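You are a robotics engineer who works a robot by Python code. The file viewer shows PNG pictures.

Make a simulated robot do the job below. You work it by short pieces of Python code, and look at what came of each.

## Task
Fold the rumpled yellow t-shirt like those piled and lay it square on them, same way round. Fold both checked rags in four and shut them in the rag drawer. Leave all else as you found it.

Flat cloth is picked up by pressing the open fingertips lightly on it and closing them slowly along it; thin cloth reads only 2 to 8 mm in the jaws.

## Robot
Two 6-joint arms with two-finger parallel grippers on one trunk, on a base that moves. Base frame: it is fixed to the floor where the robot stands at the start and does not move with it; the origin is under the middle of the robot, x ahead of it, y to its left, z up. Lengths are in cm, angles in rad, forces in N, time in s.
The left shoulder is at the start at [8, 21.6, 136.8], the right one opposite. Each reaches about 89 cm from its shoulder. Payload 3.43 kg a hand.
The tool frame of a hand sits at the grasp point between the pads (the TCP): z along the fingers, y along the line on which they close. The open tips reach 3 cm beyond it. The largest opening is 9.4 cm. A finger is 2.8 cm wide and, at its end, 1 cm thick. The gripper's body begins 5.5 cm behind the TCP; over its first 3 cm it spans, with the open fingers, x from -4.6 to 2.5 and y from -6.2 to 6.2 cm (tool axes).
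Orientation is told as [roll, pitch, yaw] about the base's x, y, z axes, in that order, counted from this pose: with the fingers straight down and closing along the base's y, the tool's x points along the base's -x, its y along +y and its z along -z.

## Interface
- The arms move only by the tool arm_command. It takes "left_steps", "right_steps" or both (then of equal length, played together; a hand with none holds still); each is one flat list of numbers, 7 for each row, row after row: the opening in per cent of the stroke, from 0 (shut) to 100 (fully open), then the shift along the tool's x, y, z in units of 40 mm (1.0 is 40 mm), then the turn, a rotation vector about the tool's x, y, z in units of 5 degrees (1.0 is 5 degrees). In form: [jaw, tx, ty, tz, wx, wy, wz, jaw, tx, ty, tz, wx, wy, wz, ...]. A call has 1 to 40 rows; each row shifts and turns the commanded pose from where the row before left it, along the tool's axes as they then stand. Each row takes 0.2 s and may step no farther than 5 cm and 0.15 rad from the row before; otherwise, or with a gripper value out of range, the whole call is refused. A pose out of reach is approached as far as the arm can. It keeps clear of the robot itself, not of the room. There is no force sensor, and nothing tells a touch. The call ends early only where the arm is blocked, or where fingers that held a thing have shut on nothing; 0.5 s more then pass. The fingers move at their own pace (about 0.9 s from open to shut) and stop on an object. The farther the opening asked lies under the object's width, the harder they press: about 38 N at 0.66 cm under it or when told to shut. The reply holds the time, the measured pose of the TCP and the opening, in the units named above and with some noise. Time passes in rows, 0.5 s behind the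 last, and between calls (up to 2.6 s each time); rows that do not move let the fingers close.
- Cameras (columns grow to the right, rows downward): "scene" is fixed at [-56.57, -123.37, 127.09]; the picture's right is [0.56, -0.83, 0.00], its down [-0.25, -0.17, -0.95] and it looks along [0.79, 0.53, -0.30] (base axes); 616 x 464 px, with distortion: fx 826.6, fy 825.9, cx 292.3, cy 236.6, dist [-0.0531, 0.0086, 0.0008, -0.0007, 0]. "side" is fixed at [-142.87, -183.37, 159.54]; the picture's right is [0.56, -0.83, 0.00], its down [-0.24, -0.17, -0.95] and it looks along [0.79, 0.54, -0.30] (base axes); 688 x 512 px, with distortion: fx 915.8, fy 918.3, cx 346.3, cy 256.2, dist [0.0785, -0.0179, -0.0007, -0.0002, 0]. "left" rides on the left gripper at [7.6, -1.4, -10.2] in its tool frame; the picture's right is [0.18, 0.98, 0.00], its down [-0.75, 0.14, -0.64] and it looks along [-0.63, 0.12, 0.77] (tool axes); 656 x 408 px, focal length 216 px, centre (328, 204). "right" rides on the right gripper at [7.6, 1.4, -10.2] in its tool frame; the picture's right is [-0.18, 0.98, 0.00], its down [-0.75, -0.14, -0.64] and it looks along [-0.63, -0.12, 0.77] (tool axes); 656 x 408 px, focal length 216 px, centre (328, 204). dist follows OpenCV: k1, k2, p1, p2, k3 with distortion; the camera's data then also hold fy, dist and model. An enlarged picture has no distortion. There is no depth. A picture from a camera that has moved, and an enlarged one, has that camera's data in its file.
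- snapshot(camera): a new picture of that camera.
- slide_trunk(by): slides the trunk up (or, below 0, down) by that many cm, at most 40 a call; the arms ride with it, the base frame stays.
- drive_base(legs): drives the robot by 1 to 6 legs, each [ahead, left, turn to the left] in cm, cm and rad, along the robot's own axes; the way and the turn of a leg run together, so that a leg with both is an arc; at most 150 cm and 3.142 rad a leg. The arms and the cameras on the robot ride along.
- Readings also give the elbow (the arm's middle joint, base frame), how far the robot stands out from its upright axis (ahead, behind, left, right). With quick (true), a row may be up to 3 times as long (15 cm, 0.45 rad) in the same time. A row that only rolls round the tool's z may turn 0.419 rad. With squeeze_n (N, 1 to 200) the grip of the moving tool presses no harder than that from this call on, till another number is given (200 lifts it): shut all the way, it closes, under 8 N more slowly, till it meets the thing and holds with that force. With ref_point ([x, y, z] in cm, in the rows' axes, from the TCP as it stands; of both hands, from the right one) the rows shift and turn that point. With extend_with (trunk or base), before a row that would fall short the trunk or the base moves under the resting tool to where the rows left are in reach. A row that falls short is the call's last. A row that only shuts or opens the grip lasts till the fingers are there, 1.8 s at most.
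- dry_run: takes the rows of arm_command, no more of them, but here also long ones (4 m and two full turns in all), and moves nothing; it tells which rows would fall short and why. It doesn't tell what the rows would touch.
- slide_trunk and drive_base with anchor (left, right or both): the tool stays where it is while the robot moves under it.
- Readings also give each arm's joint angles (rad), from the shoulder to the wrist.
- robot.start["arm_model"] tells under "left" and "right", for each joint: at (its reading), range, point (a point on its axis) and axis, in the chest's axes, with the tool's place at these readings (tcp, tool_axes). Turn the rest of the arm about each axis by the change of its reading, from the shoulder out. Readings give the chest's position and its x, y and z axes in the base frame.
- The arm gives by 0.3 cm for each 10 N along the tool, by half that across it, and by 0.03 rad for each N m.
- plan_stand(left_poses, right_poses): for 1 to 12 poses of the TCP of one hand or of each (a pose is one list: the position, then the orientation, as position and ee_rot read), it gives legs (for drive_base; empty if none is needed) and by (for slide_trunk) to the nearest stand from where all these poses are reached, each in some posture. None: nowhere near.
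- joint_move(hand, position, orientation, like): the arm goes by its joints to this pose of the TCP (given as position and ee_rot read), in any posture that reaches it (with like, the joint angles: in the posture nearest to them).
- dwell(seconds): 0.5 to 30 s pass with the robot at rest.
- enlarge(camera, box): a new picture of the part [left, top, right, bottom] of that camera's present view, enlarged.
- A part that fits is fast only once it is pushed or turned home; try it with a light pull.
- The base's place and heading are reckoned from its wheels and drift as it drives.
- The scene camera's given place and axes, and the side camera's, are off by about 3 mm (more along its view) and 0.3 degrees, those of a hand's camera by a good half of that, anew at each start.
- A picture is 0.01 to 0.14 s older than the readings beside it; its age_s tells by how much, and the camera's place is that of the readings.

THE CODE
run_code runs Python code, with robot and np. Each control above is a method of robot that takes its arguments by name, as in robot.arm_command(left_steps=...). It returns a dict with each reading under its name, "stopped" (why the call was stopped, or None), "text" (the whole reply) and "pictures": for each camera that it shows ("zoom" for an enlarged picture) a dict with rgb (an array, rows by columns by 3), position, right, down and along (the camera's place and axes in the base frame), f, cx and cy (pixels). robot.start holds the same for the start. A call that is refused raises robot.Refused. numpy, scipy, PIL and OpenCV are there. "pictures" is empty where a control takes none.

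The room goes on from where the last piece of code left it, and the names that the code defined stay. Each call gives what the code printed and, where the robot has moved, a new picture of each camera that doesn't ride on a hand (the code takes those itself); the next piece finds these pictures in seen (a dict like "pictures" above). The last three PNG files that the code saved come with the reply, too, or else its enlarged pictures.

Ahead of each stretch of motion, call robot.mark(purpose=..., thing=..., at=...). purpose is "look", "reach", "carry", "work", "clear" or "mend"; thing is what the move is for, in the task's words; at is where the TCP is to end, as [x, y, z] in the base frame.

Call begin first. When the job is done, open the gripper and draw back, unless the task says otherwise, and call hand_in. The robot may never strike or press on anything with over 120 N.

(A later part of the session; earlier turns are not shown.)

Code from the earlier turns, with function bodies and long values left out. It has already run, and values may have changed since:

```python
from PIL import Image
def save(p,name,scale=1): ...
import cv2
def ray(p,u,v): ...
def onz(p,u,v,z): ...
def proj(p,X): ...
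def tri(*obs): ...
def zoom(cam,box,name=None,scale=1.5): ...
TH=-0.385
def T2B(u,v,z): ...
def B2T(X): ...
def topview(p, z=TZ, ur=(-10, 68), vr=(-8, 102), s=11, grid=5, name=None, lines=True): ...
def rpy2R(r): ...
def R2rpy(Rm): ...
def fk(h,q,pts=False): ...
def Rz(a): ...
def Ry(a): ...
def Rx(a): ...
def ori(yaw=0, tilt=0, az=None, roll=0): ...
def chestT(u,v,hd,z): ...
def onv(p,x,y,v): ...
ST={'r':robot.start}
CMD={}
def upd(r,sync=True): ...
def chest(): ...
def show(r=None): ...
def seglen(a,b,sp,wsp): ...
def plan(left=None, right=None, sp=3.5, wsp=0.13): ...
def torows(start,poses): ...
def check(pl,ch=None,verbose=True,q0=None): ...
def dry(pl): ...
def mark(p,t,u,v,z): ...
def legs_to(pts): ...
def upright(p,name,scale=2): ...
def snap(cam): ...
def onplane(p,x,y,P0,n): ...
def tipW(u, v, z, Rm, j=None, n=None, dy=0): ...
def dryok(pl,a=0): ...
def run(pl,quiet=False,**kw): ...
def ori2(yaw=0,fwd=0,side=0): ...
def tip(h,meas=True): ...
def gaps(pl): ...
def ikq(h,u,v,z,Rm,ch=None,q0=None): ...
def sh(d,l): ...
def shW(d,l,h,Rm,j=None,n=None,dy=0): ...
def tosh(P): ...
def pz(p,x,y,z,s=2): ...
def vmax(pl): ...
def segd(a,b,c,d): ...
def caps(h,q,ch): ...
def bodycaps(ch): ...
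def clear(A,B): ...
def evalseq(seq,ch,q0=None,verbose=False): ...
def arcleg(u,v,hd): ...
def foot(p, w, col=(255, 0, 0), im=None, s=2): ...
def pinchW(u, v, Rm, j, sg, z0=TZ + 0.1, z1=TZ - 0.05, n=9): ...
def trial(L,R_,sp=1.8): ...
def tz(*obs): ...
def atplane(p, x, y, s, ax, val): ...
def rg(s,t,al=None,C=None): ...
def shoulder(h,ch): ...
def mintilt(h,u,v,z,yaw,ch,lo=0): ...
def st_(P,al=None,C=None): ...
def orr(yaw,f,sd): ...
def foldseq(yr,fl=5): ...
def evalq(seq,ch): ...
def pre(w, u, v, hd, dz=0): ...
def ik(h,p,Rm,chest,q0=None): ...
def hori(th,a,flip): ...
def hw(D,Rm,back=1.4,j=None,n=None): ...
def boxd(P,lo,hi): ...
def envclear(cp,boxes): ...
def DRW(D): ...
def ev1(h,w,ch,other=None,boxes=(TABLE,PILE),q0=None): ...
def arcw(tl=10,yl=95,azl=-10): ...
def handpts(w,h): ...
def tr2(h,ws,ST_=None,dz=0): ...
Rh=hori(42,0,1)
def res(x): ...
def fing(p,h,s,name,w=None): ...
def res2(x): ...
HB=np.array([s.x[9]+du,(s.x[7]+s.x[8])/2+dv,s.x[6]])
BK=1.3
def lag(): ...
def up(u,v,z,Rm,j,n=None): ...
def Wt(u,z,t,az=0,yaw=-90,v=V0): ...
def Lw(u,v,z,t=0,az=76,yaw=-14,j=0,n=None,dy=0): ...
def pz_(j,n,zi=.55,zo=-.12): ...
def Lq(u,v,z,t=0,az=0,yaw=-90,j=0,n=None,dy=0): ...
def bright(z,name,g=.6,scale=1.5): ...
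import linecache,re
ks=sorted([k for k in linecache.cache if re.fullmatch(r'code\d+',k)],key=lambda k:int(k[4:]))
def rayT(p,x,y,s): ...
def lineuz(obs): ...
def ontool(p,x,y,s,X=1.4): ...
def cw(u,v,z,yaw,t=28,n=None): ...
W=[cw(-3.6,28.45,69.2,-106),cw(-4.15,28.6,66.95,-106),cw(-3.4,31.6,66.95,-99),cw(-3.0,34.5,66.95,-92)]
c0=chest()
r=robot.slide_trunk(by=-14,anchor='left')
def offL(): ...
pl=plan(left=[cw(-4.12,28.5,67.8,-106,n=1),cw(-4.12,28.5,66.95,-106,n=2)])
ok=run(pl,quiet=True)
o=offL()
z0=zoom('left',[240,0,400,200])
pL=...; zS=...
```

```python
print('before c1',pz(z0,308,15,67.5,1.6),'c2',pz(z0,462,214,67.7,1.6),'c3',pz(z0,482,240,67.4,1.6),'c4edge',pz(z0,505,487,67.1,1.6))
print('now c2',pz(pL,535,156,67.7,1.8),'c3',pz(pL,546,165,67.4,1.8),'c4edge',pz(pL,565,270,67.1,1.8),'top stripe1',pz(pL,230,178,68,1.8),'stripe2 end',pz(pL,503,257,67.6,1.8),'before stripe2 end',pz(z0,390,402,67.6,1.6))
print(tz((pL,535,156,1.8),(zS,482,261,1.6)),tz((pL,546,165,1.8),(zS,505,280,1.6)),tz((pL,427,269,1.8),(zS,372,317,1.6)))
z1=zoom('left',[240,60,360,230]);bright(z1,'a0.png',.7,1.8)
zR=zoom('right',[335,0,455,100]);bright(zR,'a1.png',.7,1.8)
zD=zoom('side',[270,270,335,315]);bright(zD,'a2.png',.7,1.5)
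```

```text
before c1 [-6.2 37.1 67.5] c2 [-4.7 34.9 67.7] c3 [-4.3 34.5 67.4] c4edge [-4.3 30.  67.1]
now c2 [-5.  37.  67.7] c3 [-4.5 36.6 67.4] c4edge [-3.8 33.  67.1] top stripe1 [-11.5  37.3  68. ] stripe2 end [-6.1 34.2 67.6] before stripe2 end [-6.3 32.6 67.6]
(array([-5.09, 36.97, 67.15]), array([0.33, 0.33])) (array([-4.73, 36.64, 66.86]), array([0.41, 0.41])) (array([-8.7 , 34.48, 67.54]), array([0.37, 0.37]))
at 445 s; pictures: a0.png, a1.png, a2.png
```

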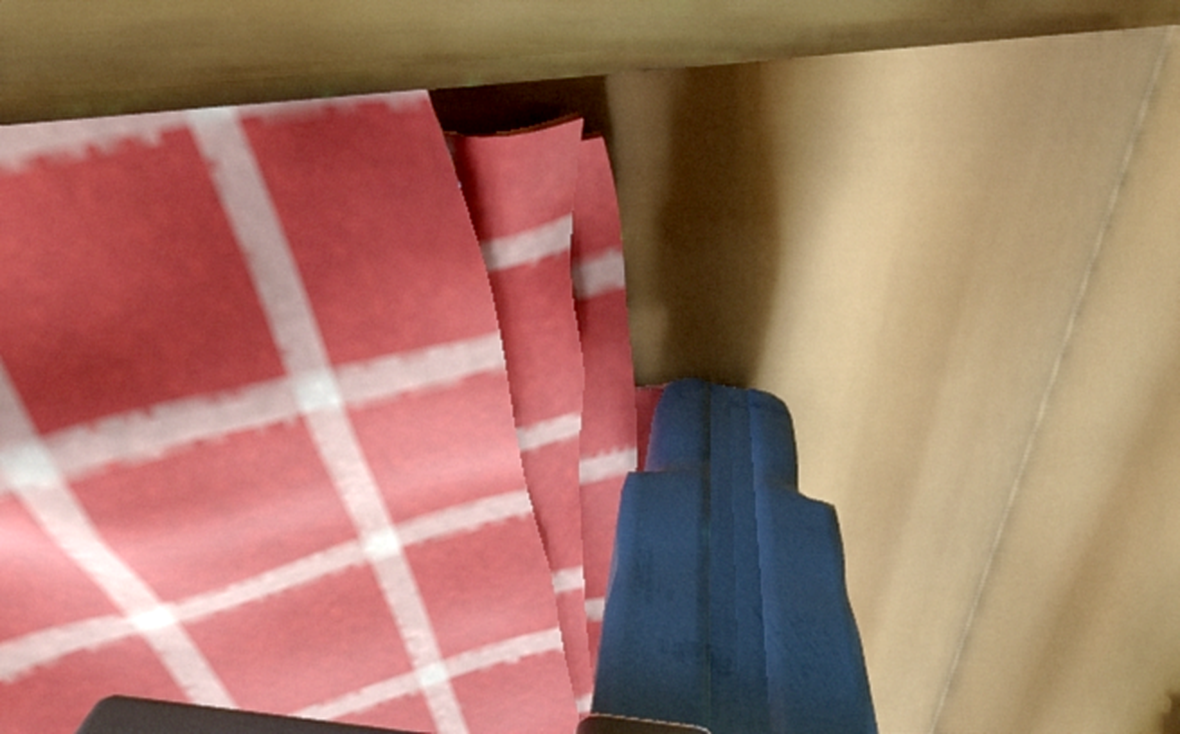

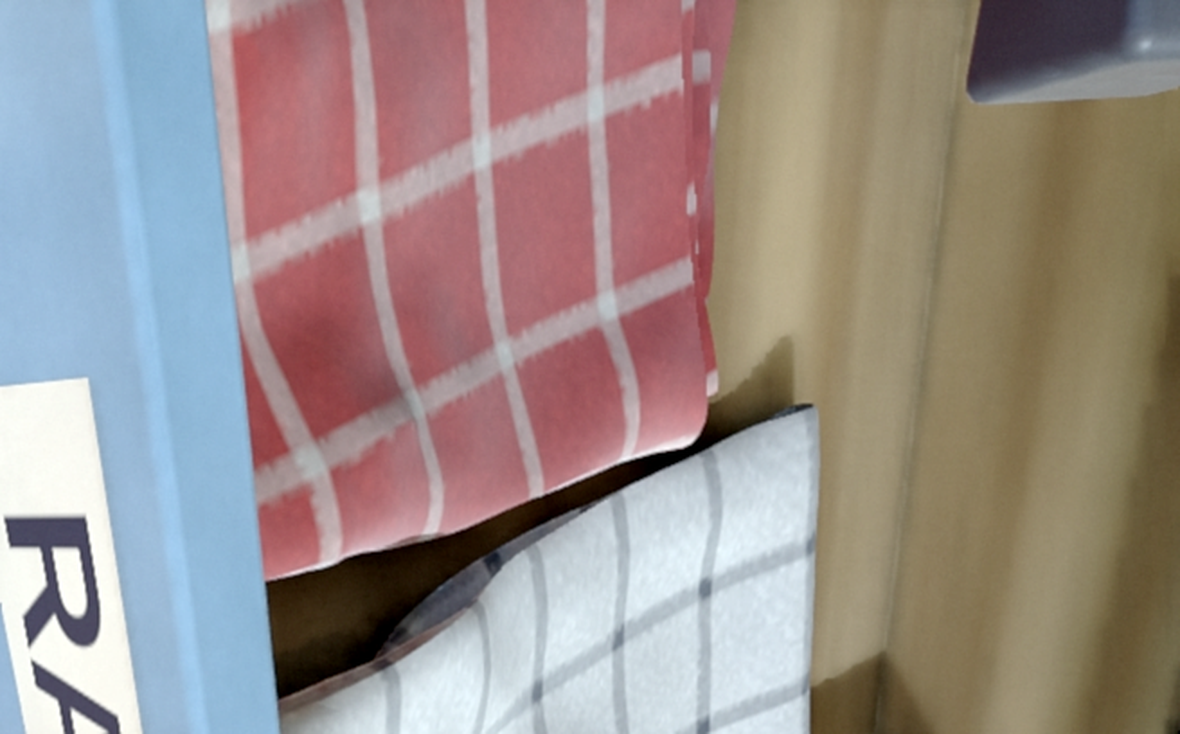

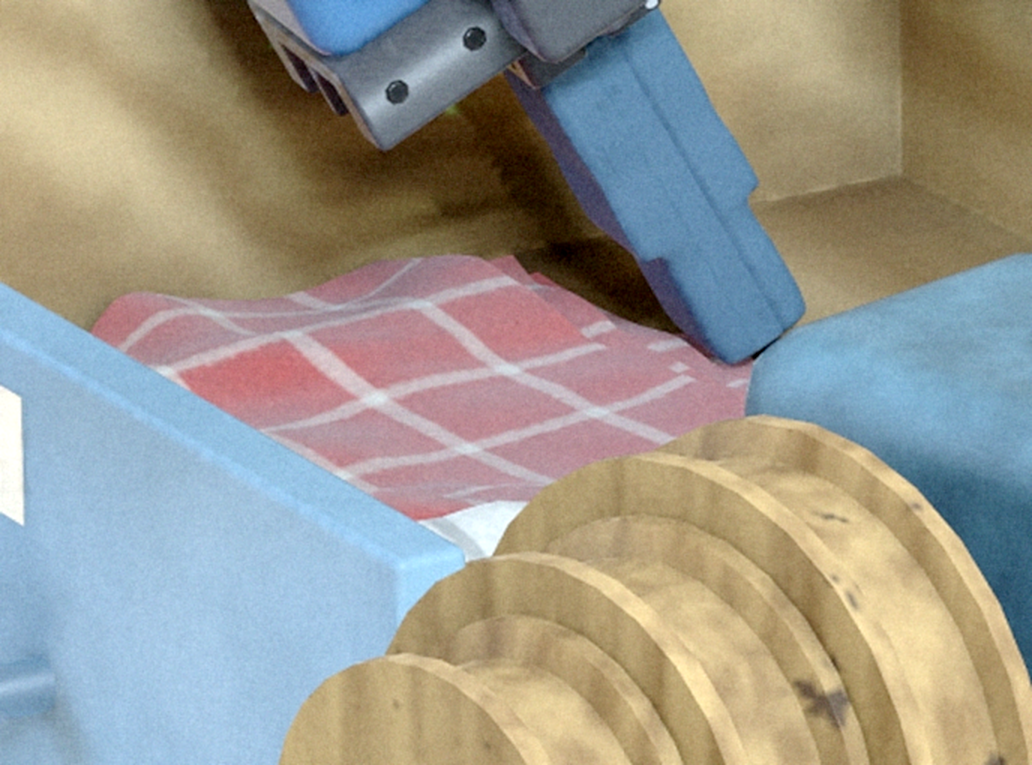

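```python
W[3]=cw(-2.8,34.5,66.95,-92,n=5)
mark('mend','red checked rag',*B2T(W[3]['p']))
run(plan(left=[W[3]]));print(offL())
pL=snap('left');bright(pL,'a0.png',.7,1.8)
zS=zoom('scene',[175,255,270,320]);bright(zS,'a1.png',.7,1.8)
zR=zoom('right',[335,0,455,100]);bright(zR,'a2.png',.7,1.5)
```

```text
left uvz [-3.62 34.44 70.02] rpy [ 28.4  -0.3 -92. ] w 0.0 q [-0.55 -0.17  0.    1.54 -0.5  -1.42  0.15] elbow [-11.  65.  98.]
right uvz [-32.93  21.89  81.68] rpy [ 39.9  -0.2 -89.8] w 2.74 q [ 0.3  -0.37  0.    2.    0.69 -1.52  0.15] elbow [-51.  53.  99.]
t 446.1 stopped None base [-33.9  60.4] -64.1 chest z 134.33
[-0.09 -0.08  0.1 ]
at 446 s; pictures: scene, side, a0.png, a1.png, a2.png
```

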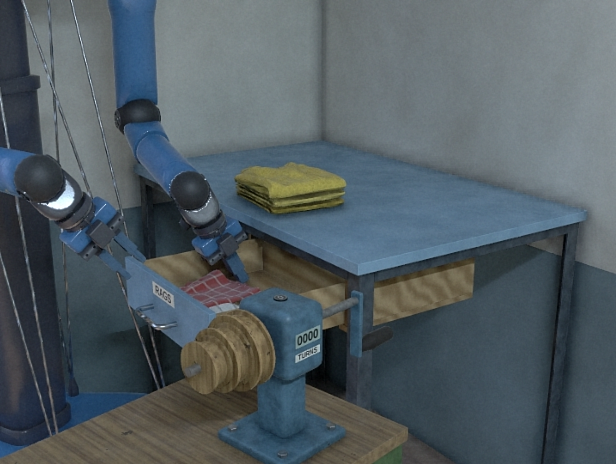

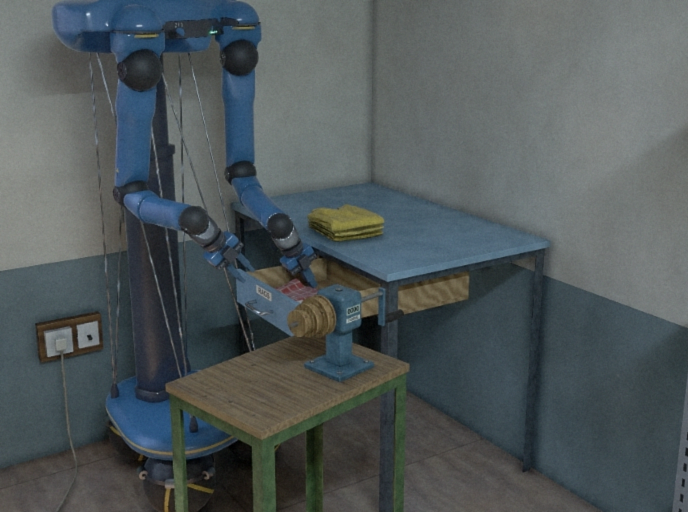

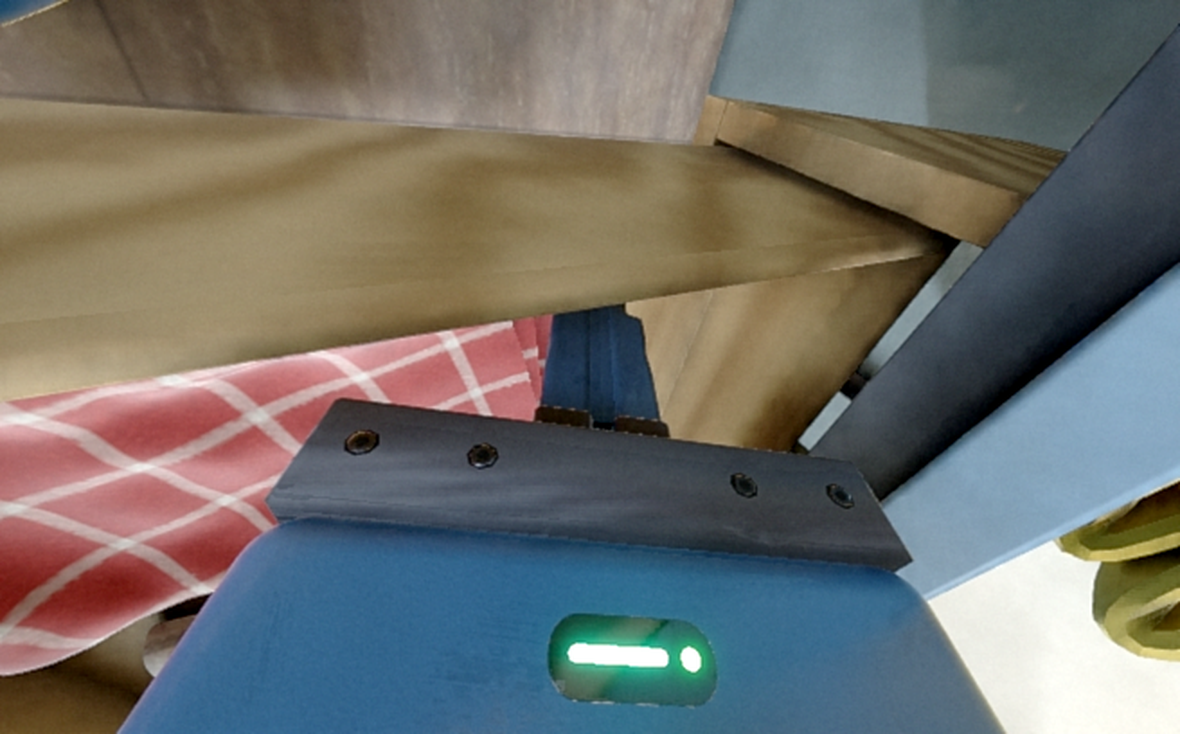

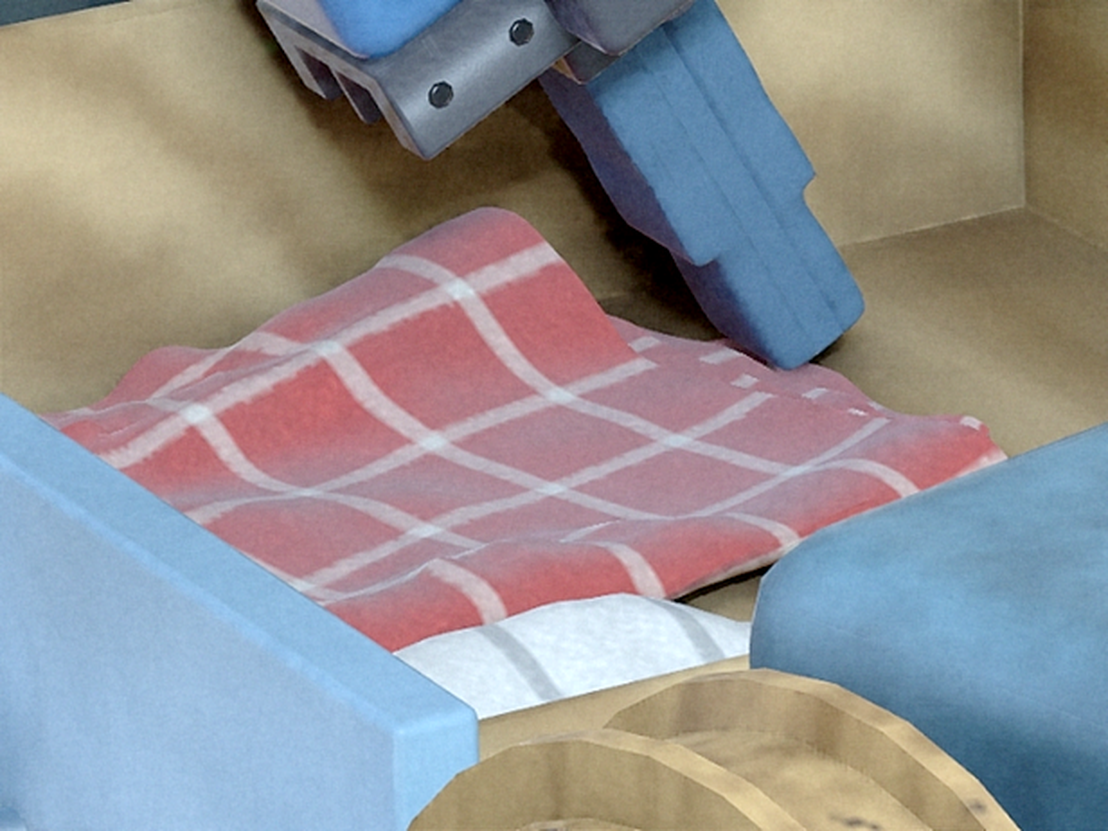

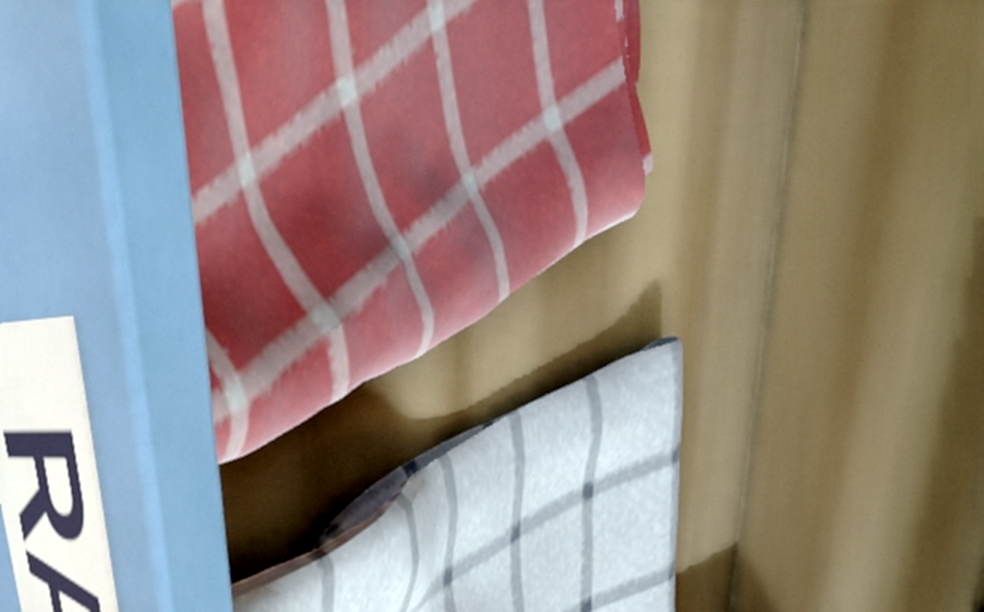

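```python
Lo=[cw(-2.6,34.3,68.0,-92,n=1),cw(-3.0,33.4,71,-92,n=2),Lq(-10,28.5,78,14,0,-90,j=25)]
pl=plan(left=Lo,sp=3)
q=np.array(ST['r']['left_joint angles']);oc=caps('right',np.array(ST['r']['right_joint angles']),chest())
for w in Lo:
    P=handpts(w,'left');print(ev1('left',w,chest(),oc,q0=q),P[:,0].max().round(1))
mark('clear','red checked rag',*B2T(Lo[-1]['p']))
if check(pl) and run(pl):
    pL=snap('left');bright(pL,'a0.png',.7,1.8)
    zS=zoom('scene',[175,255,270,320]);bright(zS,'a1.png',.7,1.8)
    im=topview(pL,67.8,(-26,6),(6,42),25,2);bright(dict(rgb=im),'a2.png',.7,1)
```

```text
0.0 [-0.53, -0.17, 1.57, -0.49, -1.44, 0.12] body -0.2 env 5.9 arms 17.9 -0.4
0.0 [-0.54, -0.17, 1.67, -0.49, -1.53, 0.08] body -0.5 env 7.3 arms 17.1 -0.8
0.0 [-0.6, -0.03, 1.8, -0.25, -1.8, 0.09] body -0.8 env 13.2 arms 13.0 -6.0
left 7 rows; bad [] .. [] maxjump 0.07 qmin [-0.6  -0.17  1.57 -0.49 -1.8   0.07] qmax [-0.53 -0.03  1.8  -0.25 -1.44  0.12] elbow zmin 98.0 umin -11.0
left uvz [-10.76  28.37  80.85] rpy [ 14.2  -0.2 -89.7] w 2.34 q [-0.6  -0.02  0.    1.8  -0.25 -1.8   0.1 ] elbow [-11.  60.  98.]
right uvz [-32.92  21.88  81.67] rpy [ 39.9  -0.1 -89.8] w 2.74 q [ 0.3  -0.37  0.    2.    0.69 -1.52  0.16] elbow [-51.  53.  99.]
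t 448.6 stopped None base [-33.9  60.4] -64.1 chest z 134.33
at 449 s; pictures: scene, side, a0.png, a1.png, a2.png
```

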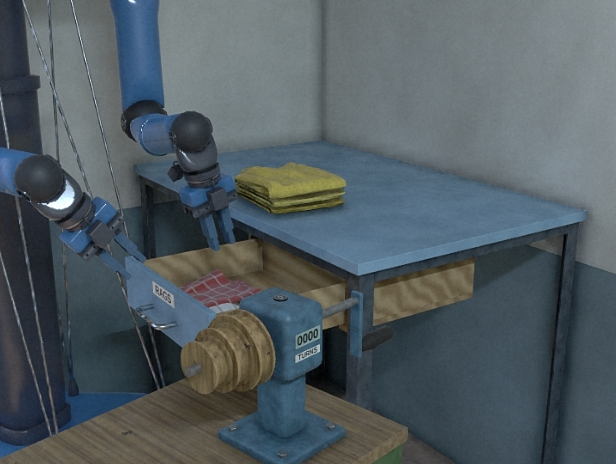

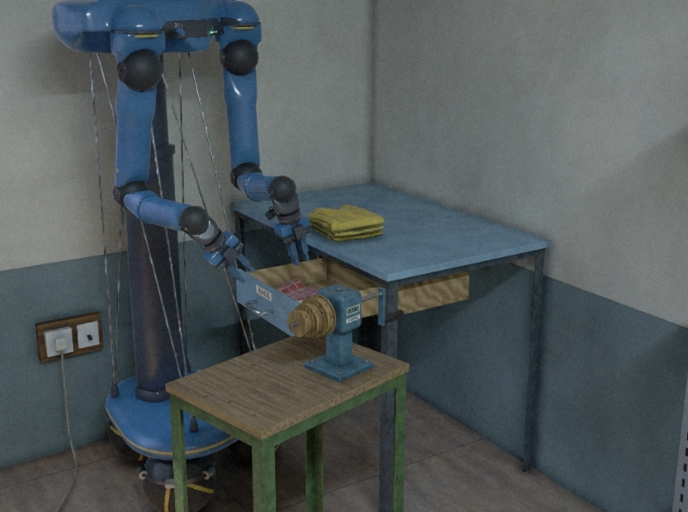

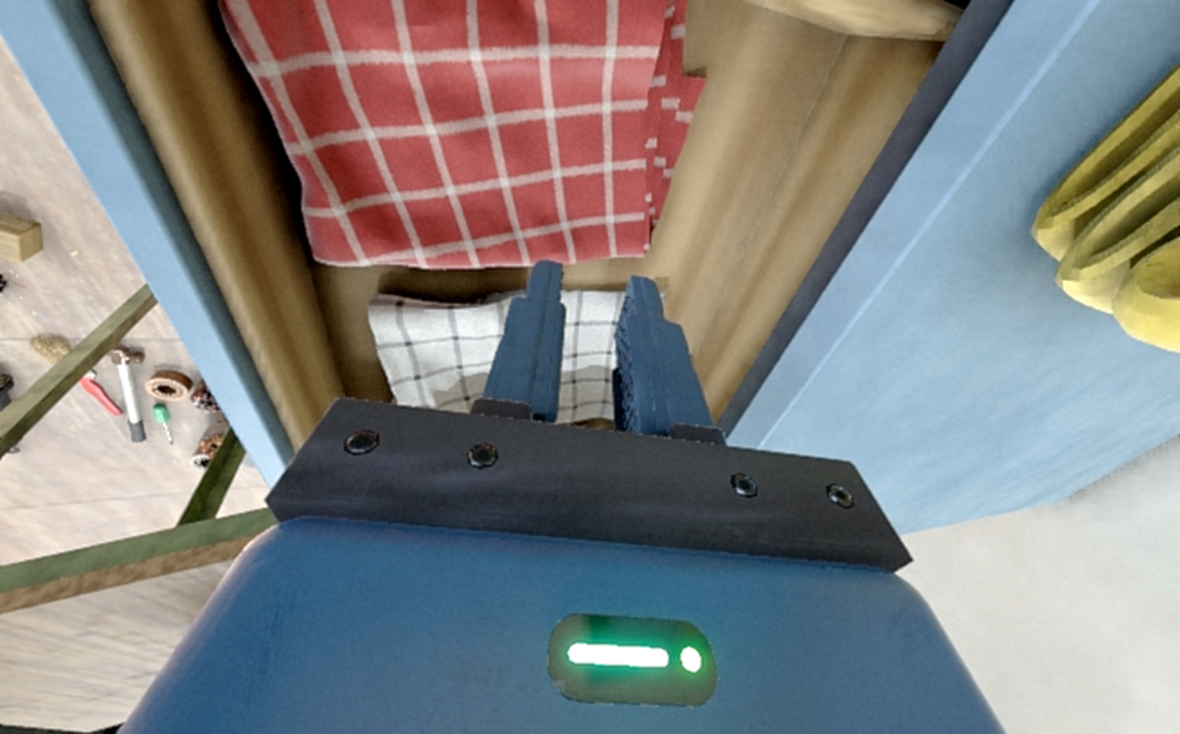

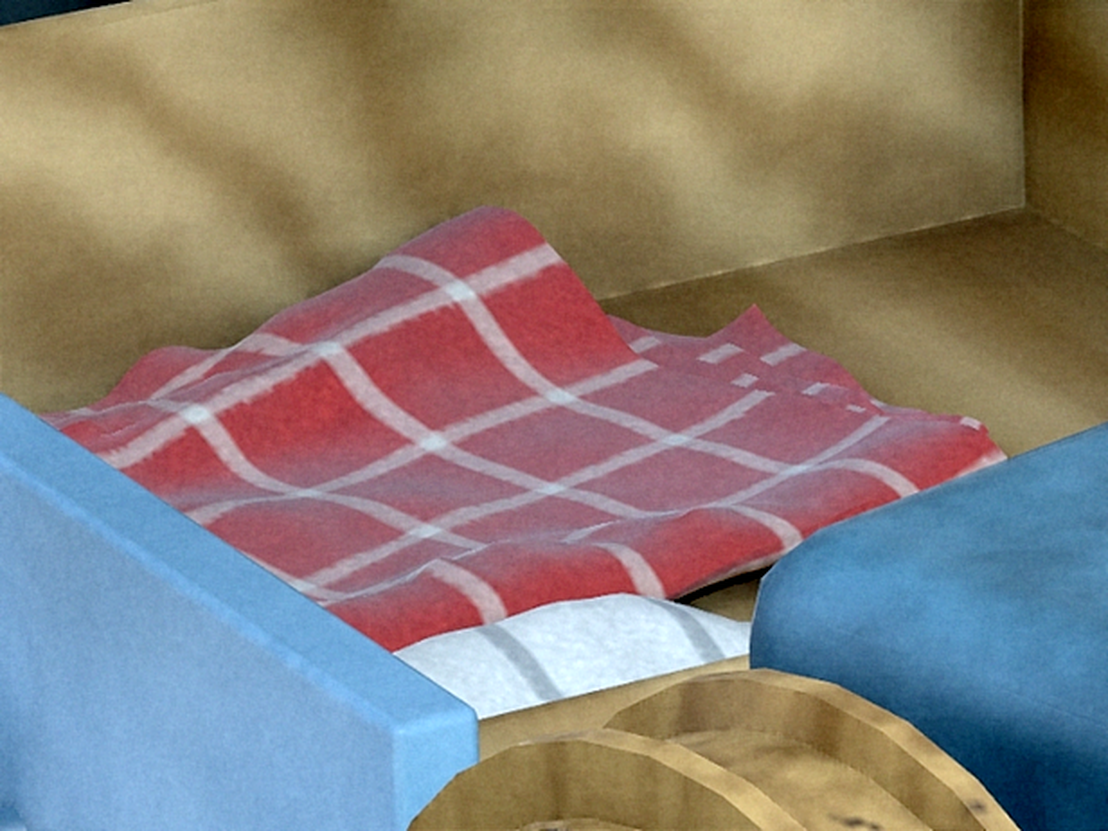

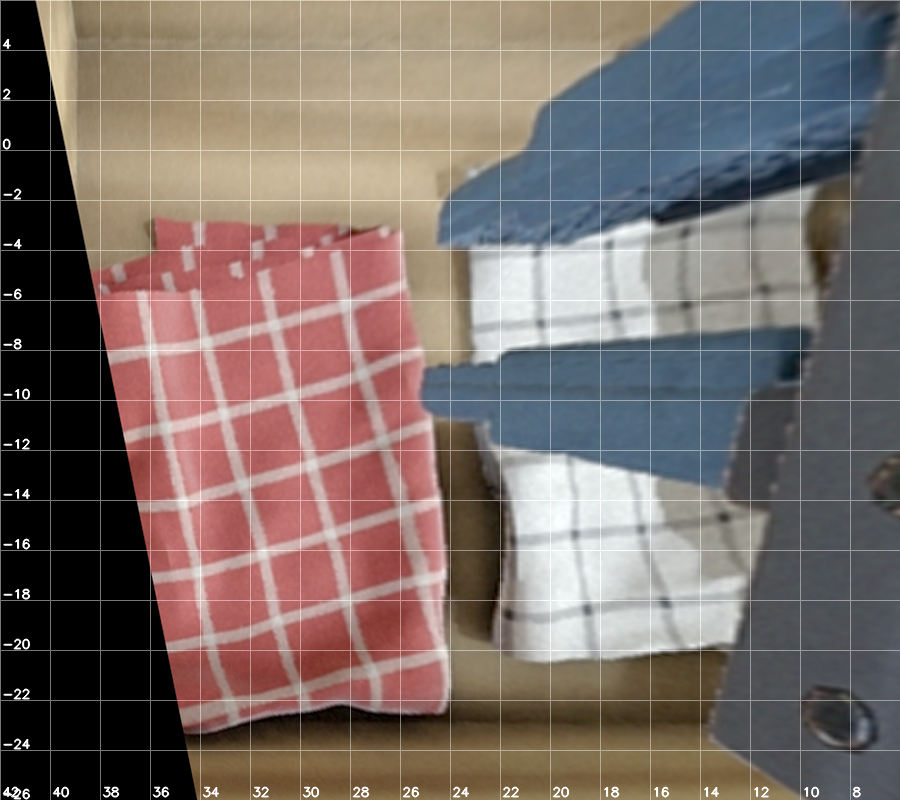

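```python
Lo=[Lq(-10,33,84,16,70,-90,j=60)]
pl=plan(left=Lo,sp=3)
print(ev1('left',Lo[0],chest(),oc,q0=np.array(ST['r']['left_joint angles'])))
mark('clear','red checked rag',*B2T(Lo[-1]['p']))
if check(pl) and run(pl):
    pL2=snap('left');zL4=zoom('left',[200,0,430,190]);bright(zL4,'a0.png',.7,2)
    im=topview(pL2,67.8,(-26,6),(6,42),25,2);bright(dict(rgb=im),'a2.png',.7,1)
```

```text
5.0 [-0.49, -0.04, 1.89, -0.1, -2.01, -0.01] body 0.2 env 12.6 arms 15.6
left 3 rows; bad [(1, 1.7), (2, 5.0)] .. [(2, 5.0)] maxjump 0.14 qmin [-0.56 -0.04  1.85 -0.2  -2.01 -0.01] qmax [-0.49 -0.01  1.89 -0.1  -1.94  0.05] elbow zmin 98.0 umin -11.0
at 449 s; pictures: none, as the robot has not moved
```

```python
Lo=[Lq(-10.5,32.3,81,12,0,-86,j=50)]
pl=plan(left=Lo,sp=3)
print(ev1('left',Lo[0],chest(),oc,q0=np.array(ST['r']['left_joint angles'])))
mark('clear','red checked rag',*B2T(Lo[-1]['p']))
if check(pl) and run(pl):
    pL2=snap('left');zL4=zoom('left',[150,0,430,170]);bright(zL4,'a0.png',.7,2)
    im=topview(pL2,67.8,(-26,6),(6,42),25,2);bright(dict(rgb=im),'a2.png',.7,1)
```

```text
0.0 [-0.61, -0.12, 2.0, -0.22, -1.9, 0.15] body -0.8 env 13.3 arms 14.3
left 2 rows; bad [] .. [] maxjump 0.1 qmin [-0.61 -0.12  1.9  -0.23 -1.9   0.12] qmax [-0.6  -0.07  2.   -0.22 -1.85  0.15] elbow zmin 98.0 umin -11.0
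left uvz [-11.2   32.29  83.87] rpy [ 12.1  -1.2 -85.7] w 4.74 q [-0.61 -0.12  0.    2.   -0.22 -1.9   0.17] elbow [-11.  63.  98.]
right uvz [-32.91  21.89  81.68] rpy [ 39.9  -0.2 -89.8] w 2.74 q [ 0.3  -0.37  0.    2.    0.69 -1.52  0.15] elbow [-51.  53.  99.]
t 449.5 stopped None base [-33.9  60.4] -64.1 chest z 134.33
at 449 s; pictures: scene, side, a0.png, a2.png
```

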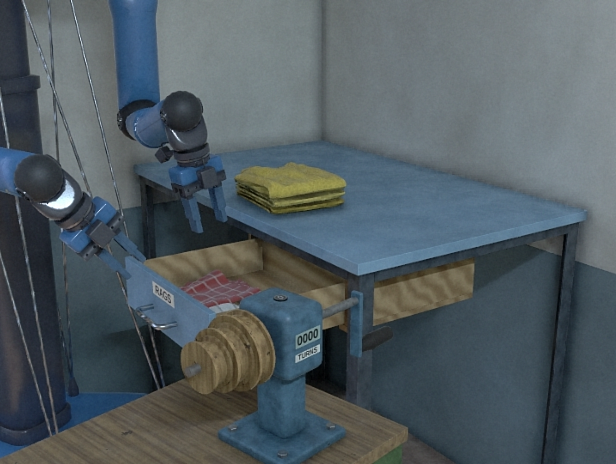

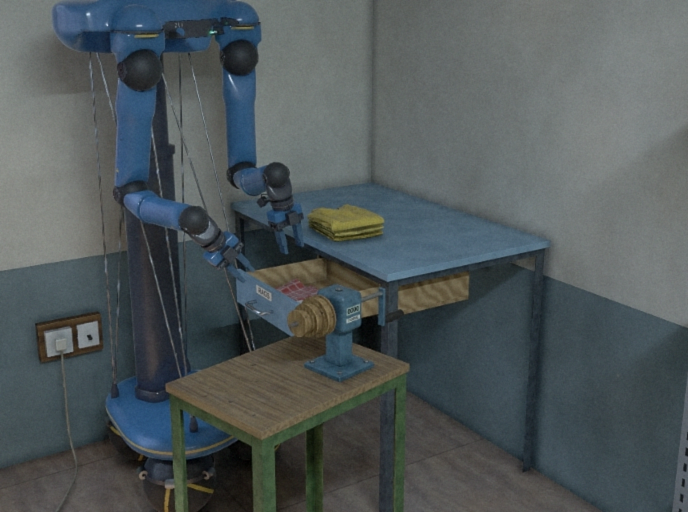

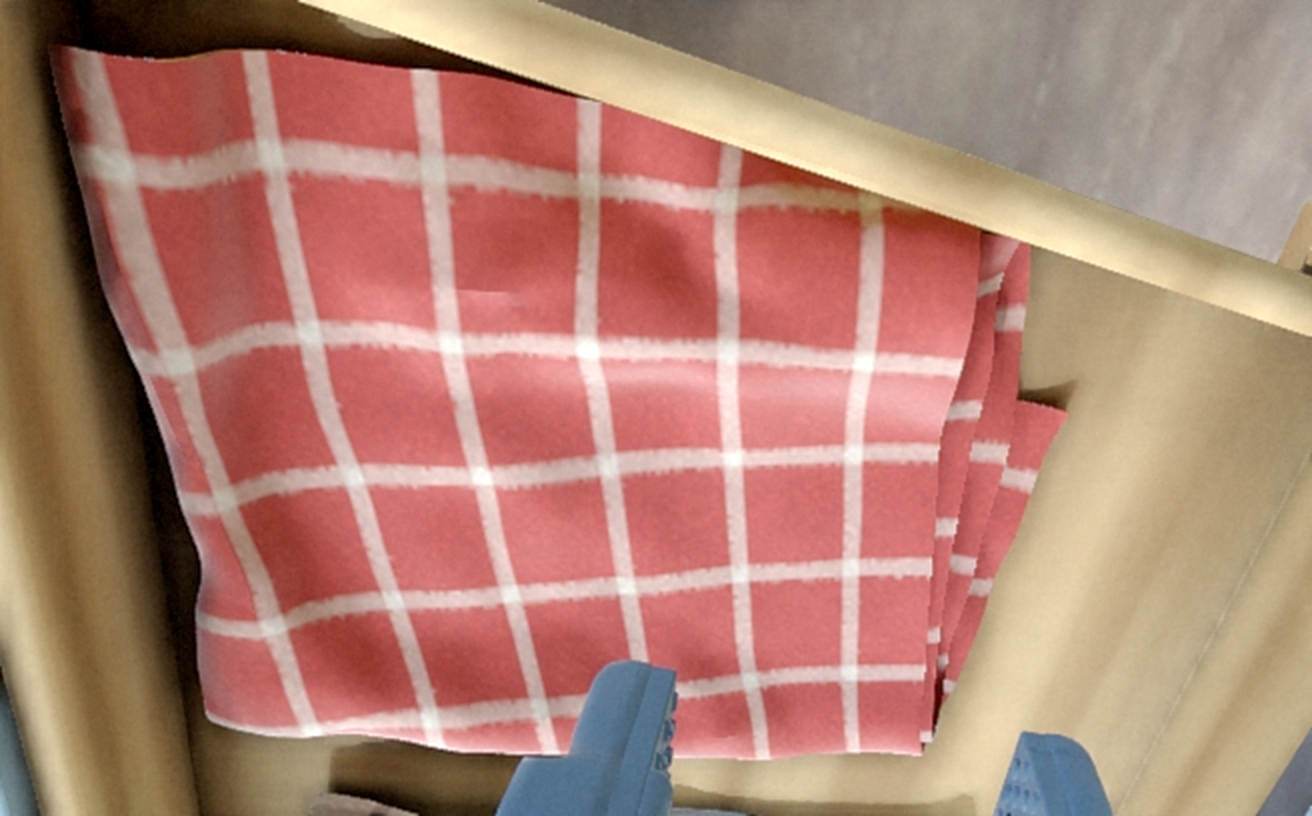

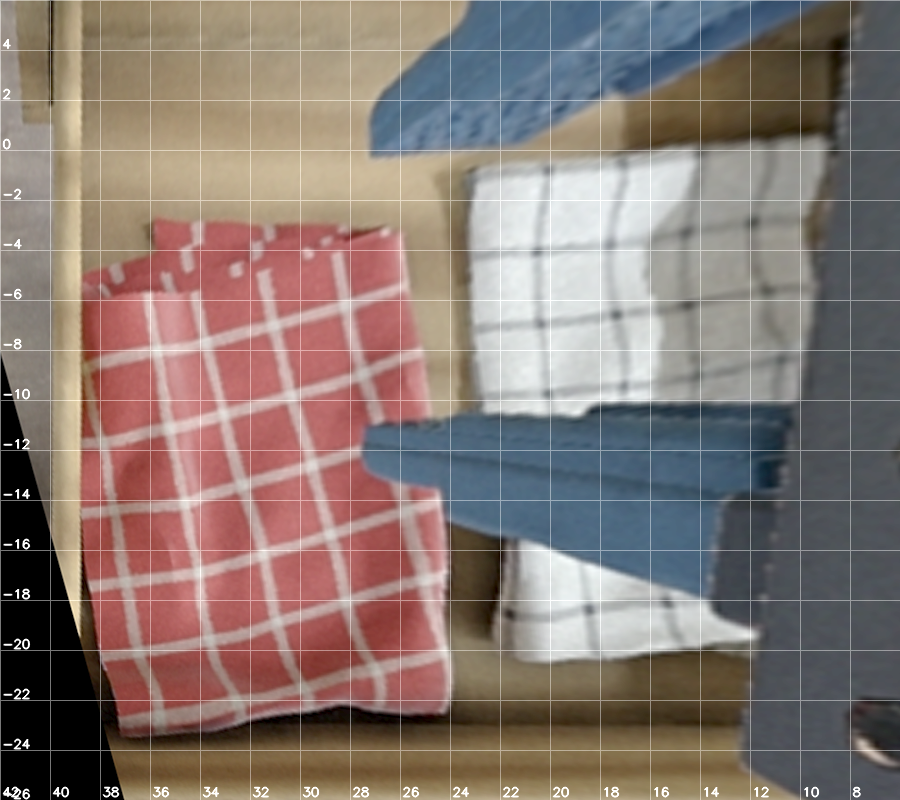

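```python
print('arch',tz((zL4,863,362,2),(zS,459,290,1.8)),tz((zL4,853,455,2),(zS,556,396,1.8)),'c4',tz((zL4,1067,411,2),(zS,755,305,1.8)))
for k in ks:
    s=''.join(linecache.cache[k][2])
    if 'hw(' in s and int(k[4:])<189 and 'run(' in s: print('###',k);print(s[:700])
zH=zoom('right',[230,20,360,180]);im=cv2.resize(np.asarray(zH['rgb']).astype(np.uint8),None,fx=1.6,fy=1.6)
P=np.array([T2B(HB[0]-26,HB[1]+d,HB[2]) for d in(-4,0,4)]);q=(proj(zH,P)*1.6).astype(int)
for a in q: cv2.circle(im,tuple(int(x) for x in a),5,(255,0,0),2)
Image.fromarray(im).save('a0.png')
ch=chest();qL=np.array(ST['r']['left_joint angles']);qR=np.array(ST['r']['right_joint angles'])
Lrest=Lq(-7,37,95,35,-60,-80,j=100)
print(ev1('left',Lrest,ch,caps('right',qR,ch),q0=qL));ql,e=ik('left',Lrest['p'],Lrest['R'],ch,qL);ocl=caps('left',ql,ch)
for D in (26,18,10,0): print(D,ev1('right',hw(D,Rh,back=BK),ch,ocl,q0=qR),handpts(hw(D,Rh,back=BK),'right')[:,0].max().round(1))
print(tr2('right',[hw(26,Rh,back=4.2),hw(26,Rh,back=BK),hw(13,Rh,back=BK),hw(-.6,Rh,back=BK)]),tr2('left',[Lrest]))
```

```text
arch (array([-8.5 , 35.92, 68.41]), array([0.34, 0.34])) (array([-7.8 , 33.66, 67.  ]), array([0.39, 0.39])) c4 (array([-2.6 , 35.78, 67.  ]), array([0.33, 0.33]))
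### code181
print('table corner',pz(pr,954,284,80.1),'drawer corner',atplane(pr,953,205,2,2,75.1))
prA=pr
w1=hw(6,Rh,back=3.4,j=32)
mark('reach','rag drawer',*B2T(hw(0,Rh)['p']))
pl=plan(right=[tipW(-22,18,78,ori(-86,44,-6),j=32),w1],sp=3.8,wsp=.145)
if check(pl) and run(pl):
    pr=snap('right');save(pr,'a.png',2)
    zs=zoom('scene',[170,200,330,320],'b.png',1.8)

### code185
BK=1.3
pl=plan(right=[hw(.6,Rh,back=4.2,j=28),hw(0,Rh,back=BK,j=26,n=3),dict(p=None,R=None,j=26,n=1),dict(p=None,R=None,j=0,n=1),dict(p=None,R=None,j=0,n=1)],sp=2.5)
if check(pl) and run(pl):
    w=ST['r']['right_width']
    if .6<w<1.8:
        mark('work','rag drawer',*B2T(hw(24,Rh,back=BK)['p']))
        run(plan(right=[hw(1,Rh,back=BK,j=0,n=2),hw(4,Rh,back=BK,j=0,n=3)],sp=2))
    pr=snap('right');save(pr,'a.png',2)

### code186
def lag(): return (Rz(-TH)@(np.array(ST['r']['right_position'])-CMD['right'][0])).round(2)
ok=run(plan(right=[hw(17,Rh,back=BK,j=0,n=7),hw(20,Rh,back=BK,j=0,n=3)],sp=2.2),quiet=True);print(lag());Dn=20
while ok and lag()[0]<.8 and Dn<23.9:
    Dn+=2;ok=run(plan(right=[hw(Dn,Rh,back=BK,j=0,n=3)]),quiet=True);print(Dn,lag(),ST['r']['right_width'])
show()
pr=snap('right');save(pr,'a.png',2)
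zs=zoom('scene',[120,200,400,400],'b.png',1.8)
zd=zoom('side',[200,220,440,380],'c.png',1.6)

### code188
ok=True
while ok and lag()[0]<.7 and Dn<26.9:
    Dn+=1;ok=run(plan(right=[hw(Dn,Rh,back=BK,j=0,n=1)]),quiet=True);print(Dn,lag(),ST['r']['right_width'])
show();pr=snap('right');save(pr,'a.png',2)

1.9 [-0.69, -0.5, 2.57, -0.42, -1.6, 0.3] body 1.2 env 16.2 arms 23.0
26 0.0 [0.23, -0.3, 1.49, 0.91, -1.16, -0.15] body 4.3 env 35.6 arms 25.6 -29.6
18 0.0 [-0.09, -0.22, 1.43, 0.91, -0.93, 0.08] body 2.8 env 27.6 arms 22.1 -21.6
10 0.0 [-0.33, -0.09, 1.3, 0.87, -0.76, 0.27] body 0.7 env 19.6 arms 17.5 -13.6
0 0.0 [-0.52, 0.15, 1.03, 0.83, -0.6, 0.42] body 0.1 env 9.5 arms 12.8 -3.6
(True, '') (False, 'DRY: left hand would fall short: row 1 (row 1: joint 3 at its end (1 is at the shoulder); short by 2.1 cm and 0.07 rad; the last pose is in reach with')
at 449 s; pictures: scene, side, a0.png
```

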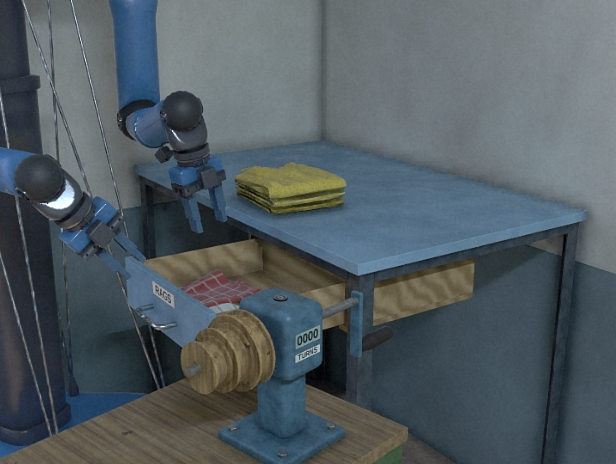

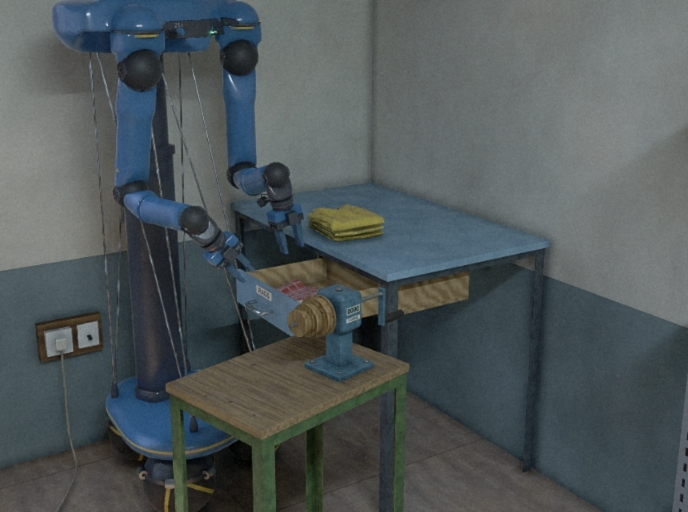

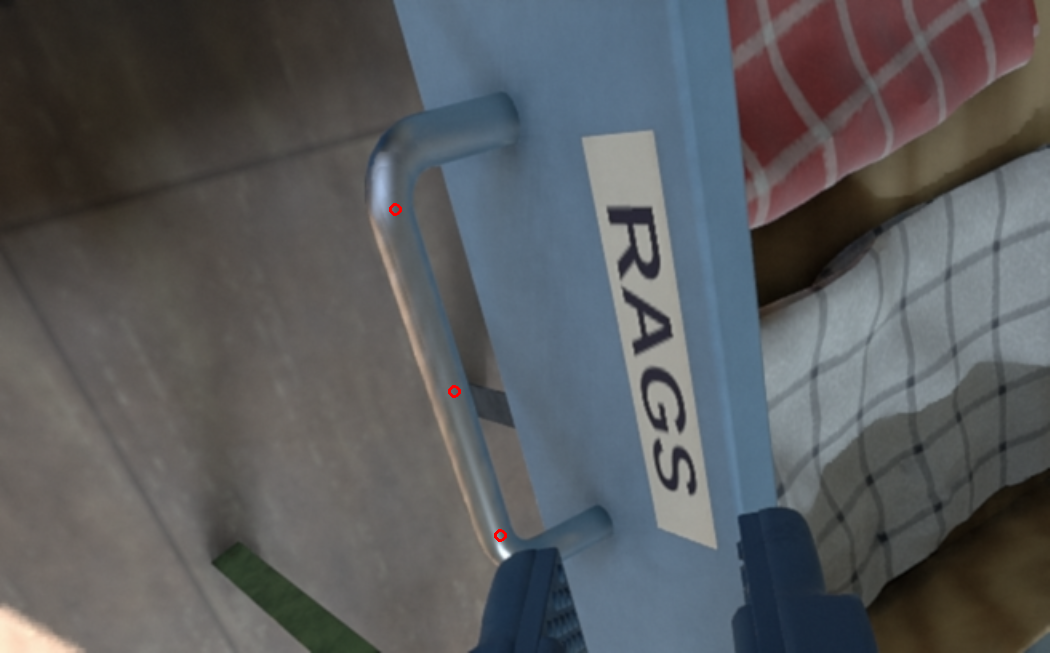

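```python
best=None
for c in [(-6,33,91,26,-45,-82),(-5,34,92,30,-45,-82),(-5,32,93,30,-50,-82),(-4,36,91,30,-35,-82)]:
    w=Lq(*c,j=100);ql,e=ik('left',w['p'],w['R'],ch,qL);ocl=caps('left',ql,ch)
    cl=[round(clear(caps('right',ik('right',hw(D,Rh,back=BK)['p'],Rh,ch,qR)[0],ch),ocl),1) for D in (10,0)]
    print(c,ev1('left',w,ch,q0=qL),cl,tr2('left',[w])[0])
    if best is None and e<.1 and ql[3]<2.45 and min(cl)>7 and tr2('left',[w])[0]: best=w
Lrest=best
Rg=[hw(26.6,Rh,back=4.2,j=28),hw(26,Rh,back=BK,j=26,n=3),dict(p=None,R=None,j=26,n=1),dict(p=None,R=None,j=0,n=1),dict(p=None,R=None,j=0,n=1)]
if Lrest is not None:
    pl=plan(left=[Lrest],right=Rg,sp=2.5)
    mark('reach','rag drawer',*B2T(Rg[1]['p']))
    if check(pl) and run(pl):
        print(lag(),ST['r']['right_width'])
        pR=snap('right');bright(pR,'a0.png',.8,1.6)
        pL3=snap('left');bright(pL3,'a1.png',.8,1.6)
```

```text
(-6, 33, 91, 26, -45, -82) 0.0 [-0.57, -0.28, 2.4, -0.36, -1.82, 0.11] body 1.4 env 15.1 [np.float64(14.9), np.float64(10.1)] True
(-5, 34, 92, 30, -45, -82) 0.0 [-0.58, -0.33, 2.46, -0.41, -1.76, 0.11] body 1.6 env 15.5 [np.float64(16.6), np.float64(11.6)] True
(-5, 32, 93, 30, -50, -82) 0.0 [-0.54, -0.28, 2.45, -0.37, -1.77, 0.08] body 1.8 env 15.4 [np.float64(16.4), np.float64(12.2)] True
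(-4, 36, 91, 30, -35, -82) 0.0 [-0.6, -0.36, 2.44, -0.48, -1.8, 0.11] body 1.4 env 15.5 [np.float64(17.5), np.float64(11.7)] True
left 11 rows; bad [] .. [] maxjump 0.09 qmin [-0.6  -0.28  2.09 -0.36 -1.89  0.11] qmax [-0.57 -0.15  2.4  -0.25 -1.82  0.14] elbow zmin 98.0 umin -10.0
right 11 rows; bad [] .. [] maxjump 0.1 qmin [ 0.23 -0.37  1.49  0.72 -1.47 -0.18] qmax [ 0.37 -0.3   1.93  0.91 -1.16  0.09] elbow zmin 99.0 umin -51.0
left uvz [-7.01 33.9  93.7 ] rpy [ 16.7 -20.7 -84.9] w 9.38 q [-0.58 -0.28  0.    2.4  -0.37 -1.82  0.12] elbow [-10.  69.  98.]
right uvz [-29.68  23.26  69.69] rpy [ 47.9  -0.3 -89.8] w 0.96 q [ 0.23 -0.3   0.    1.49  0.91 -1.16 -0.16] elbow [-51.  51.  99.]
t 452.1 stopped None base [-33.9  60.4] -64.1 chest z 134.33
[ 0.02 -0.   -0.09] 0.96
at 452 s; pictures: scene, side, a0.png, a1.png
```

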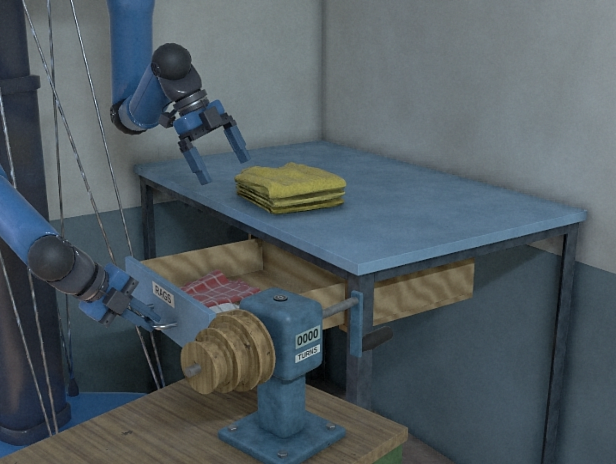

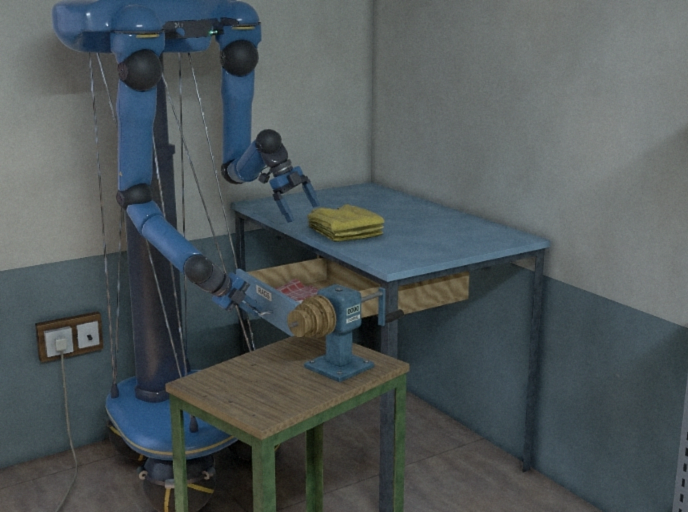

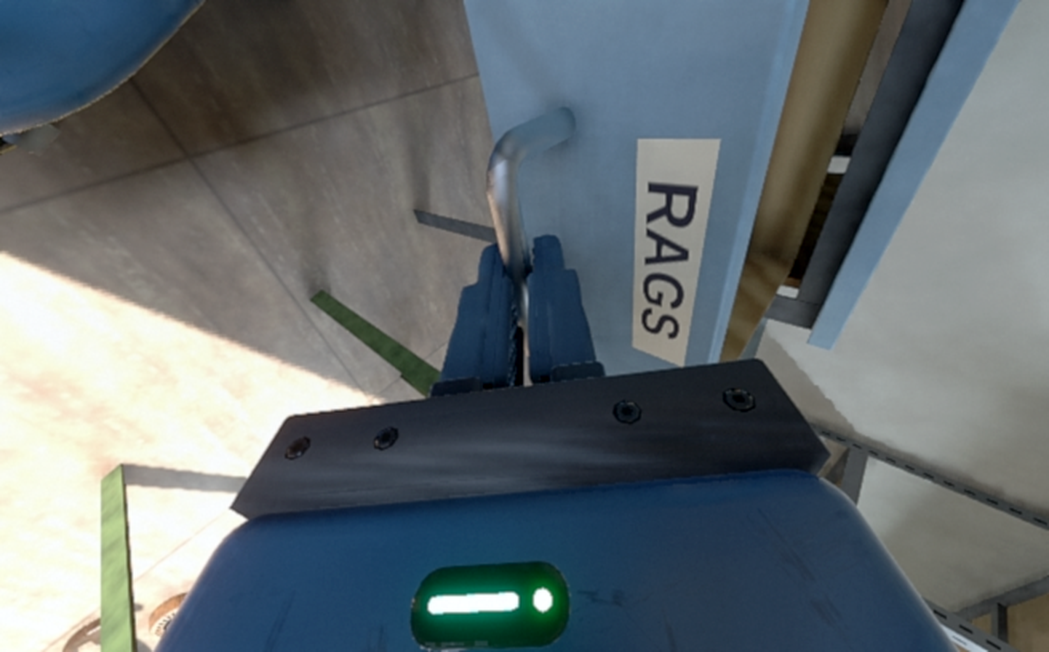

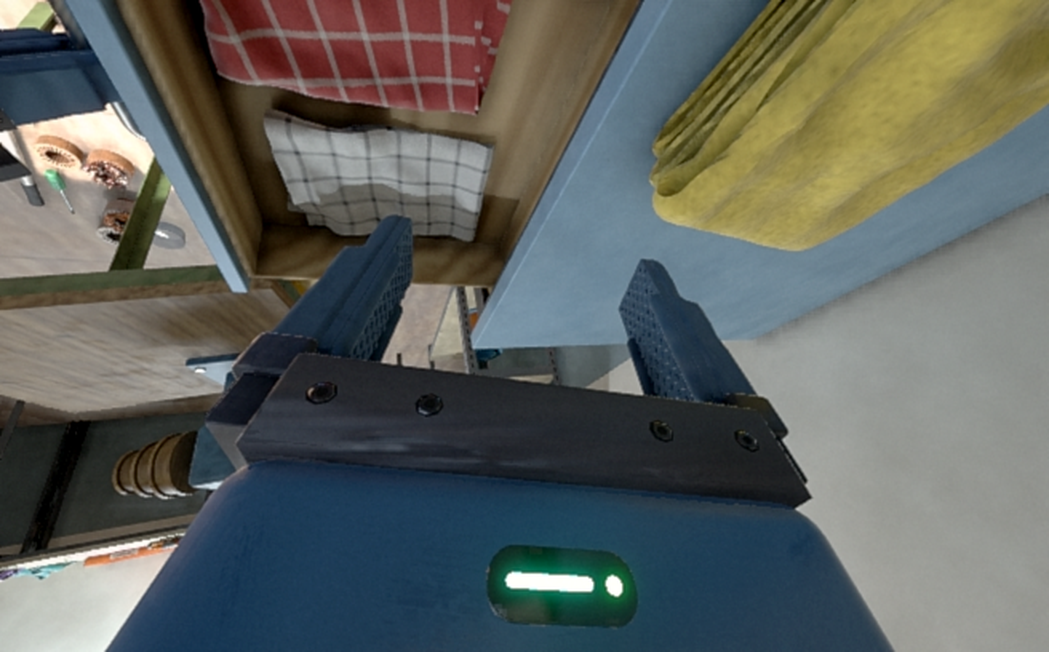

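```python
mark('work','rag drawer',*B2T(hw(0,Rh,back=BK)['p']))
H=lambda D,n: hw(D,Rh,back=BK,j=0,n=n)
pl=plan(right=[H(25.2,1),H(23.6,1),H(6,8),H(2.6,2),H(.8,2),H(0,2)],sp=2.3)
ok=check(pl) and run(pl);print(lag(),ST['r']['right_width'])
pR=snap('right');bright(pR,'a0.png',.8,1.6)
pL3=snap('left');bright(pL3,'a1.png',.8,1.6)
zS=zoom('scene',[190,200,390,340]);bright(zS,'a2.png',.8,1.6)
```

```text
right 16 rows; bad [] .. [] maxjump 0.09 qmin [-0.52 -0.29  1.03  0.82 -1.14 -0.13] qmax [ 0.2   0.15  1.49  0.92 -0.6   0.42] elbow zmin 98.0 umin -52.0
right off cmd by [-0.33  0.01 -0.08]
left uvz [-7.05 33.93 93.72] rpy [ 16.7 -20.8 -84.9] w 9.38 q [-0.58 -0.28  0.    2.4  -0.37 -1.82  0.12] elbow [-10.  69.  98.]
right uvz [-4.02 23.27 69.7 ] rpy [ 47.7  -0.7 -90.2] w 0.96 q [-0.53  0.13  0.    1.05  0.8  -0.59  0.43] elbow [-42.  39.  99.]
t 455.7 stopped None base [-33.9  60.4] -64.1 chest z 134.33
[-0.33  0.01 -0.08] 0.96
at 456 s; pictures: scene, side, a0.png, a1.png, a2.png
```

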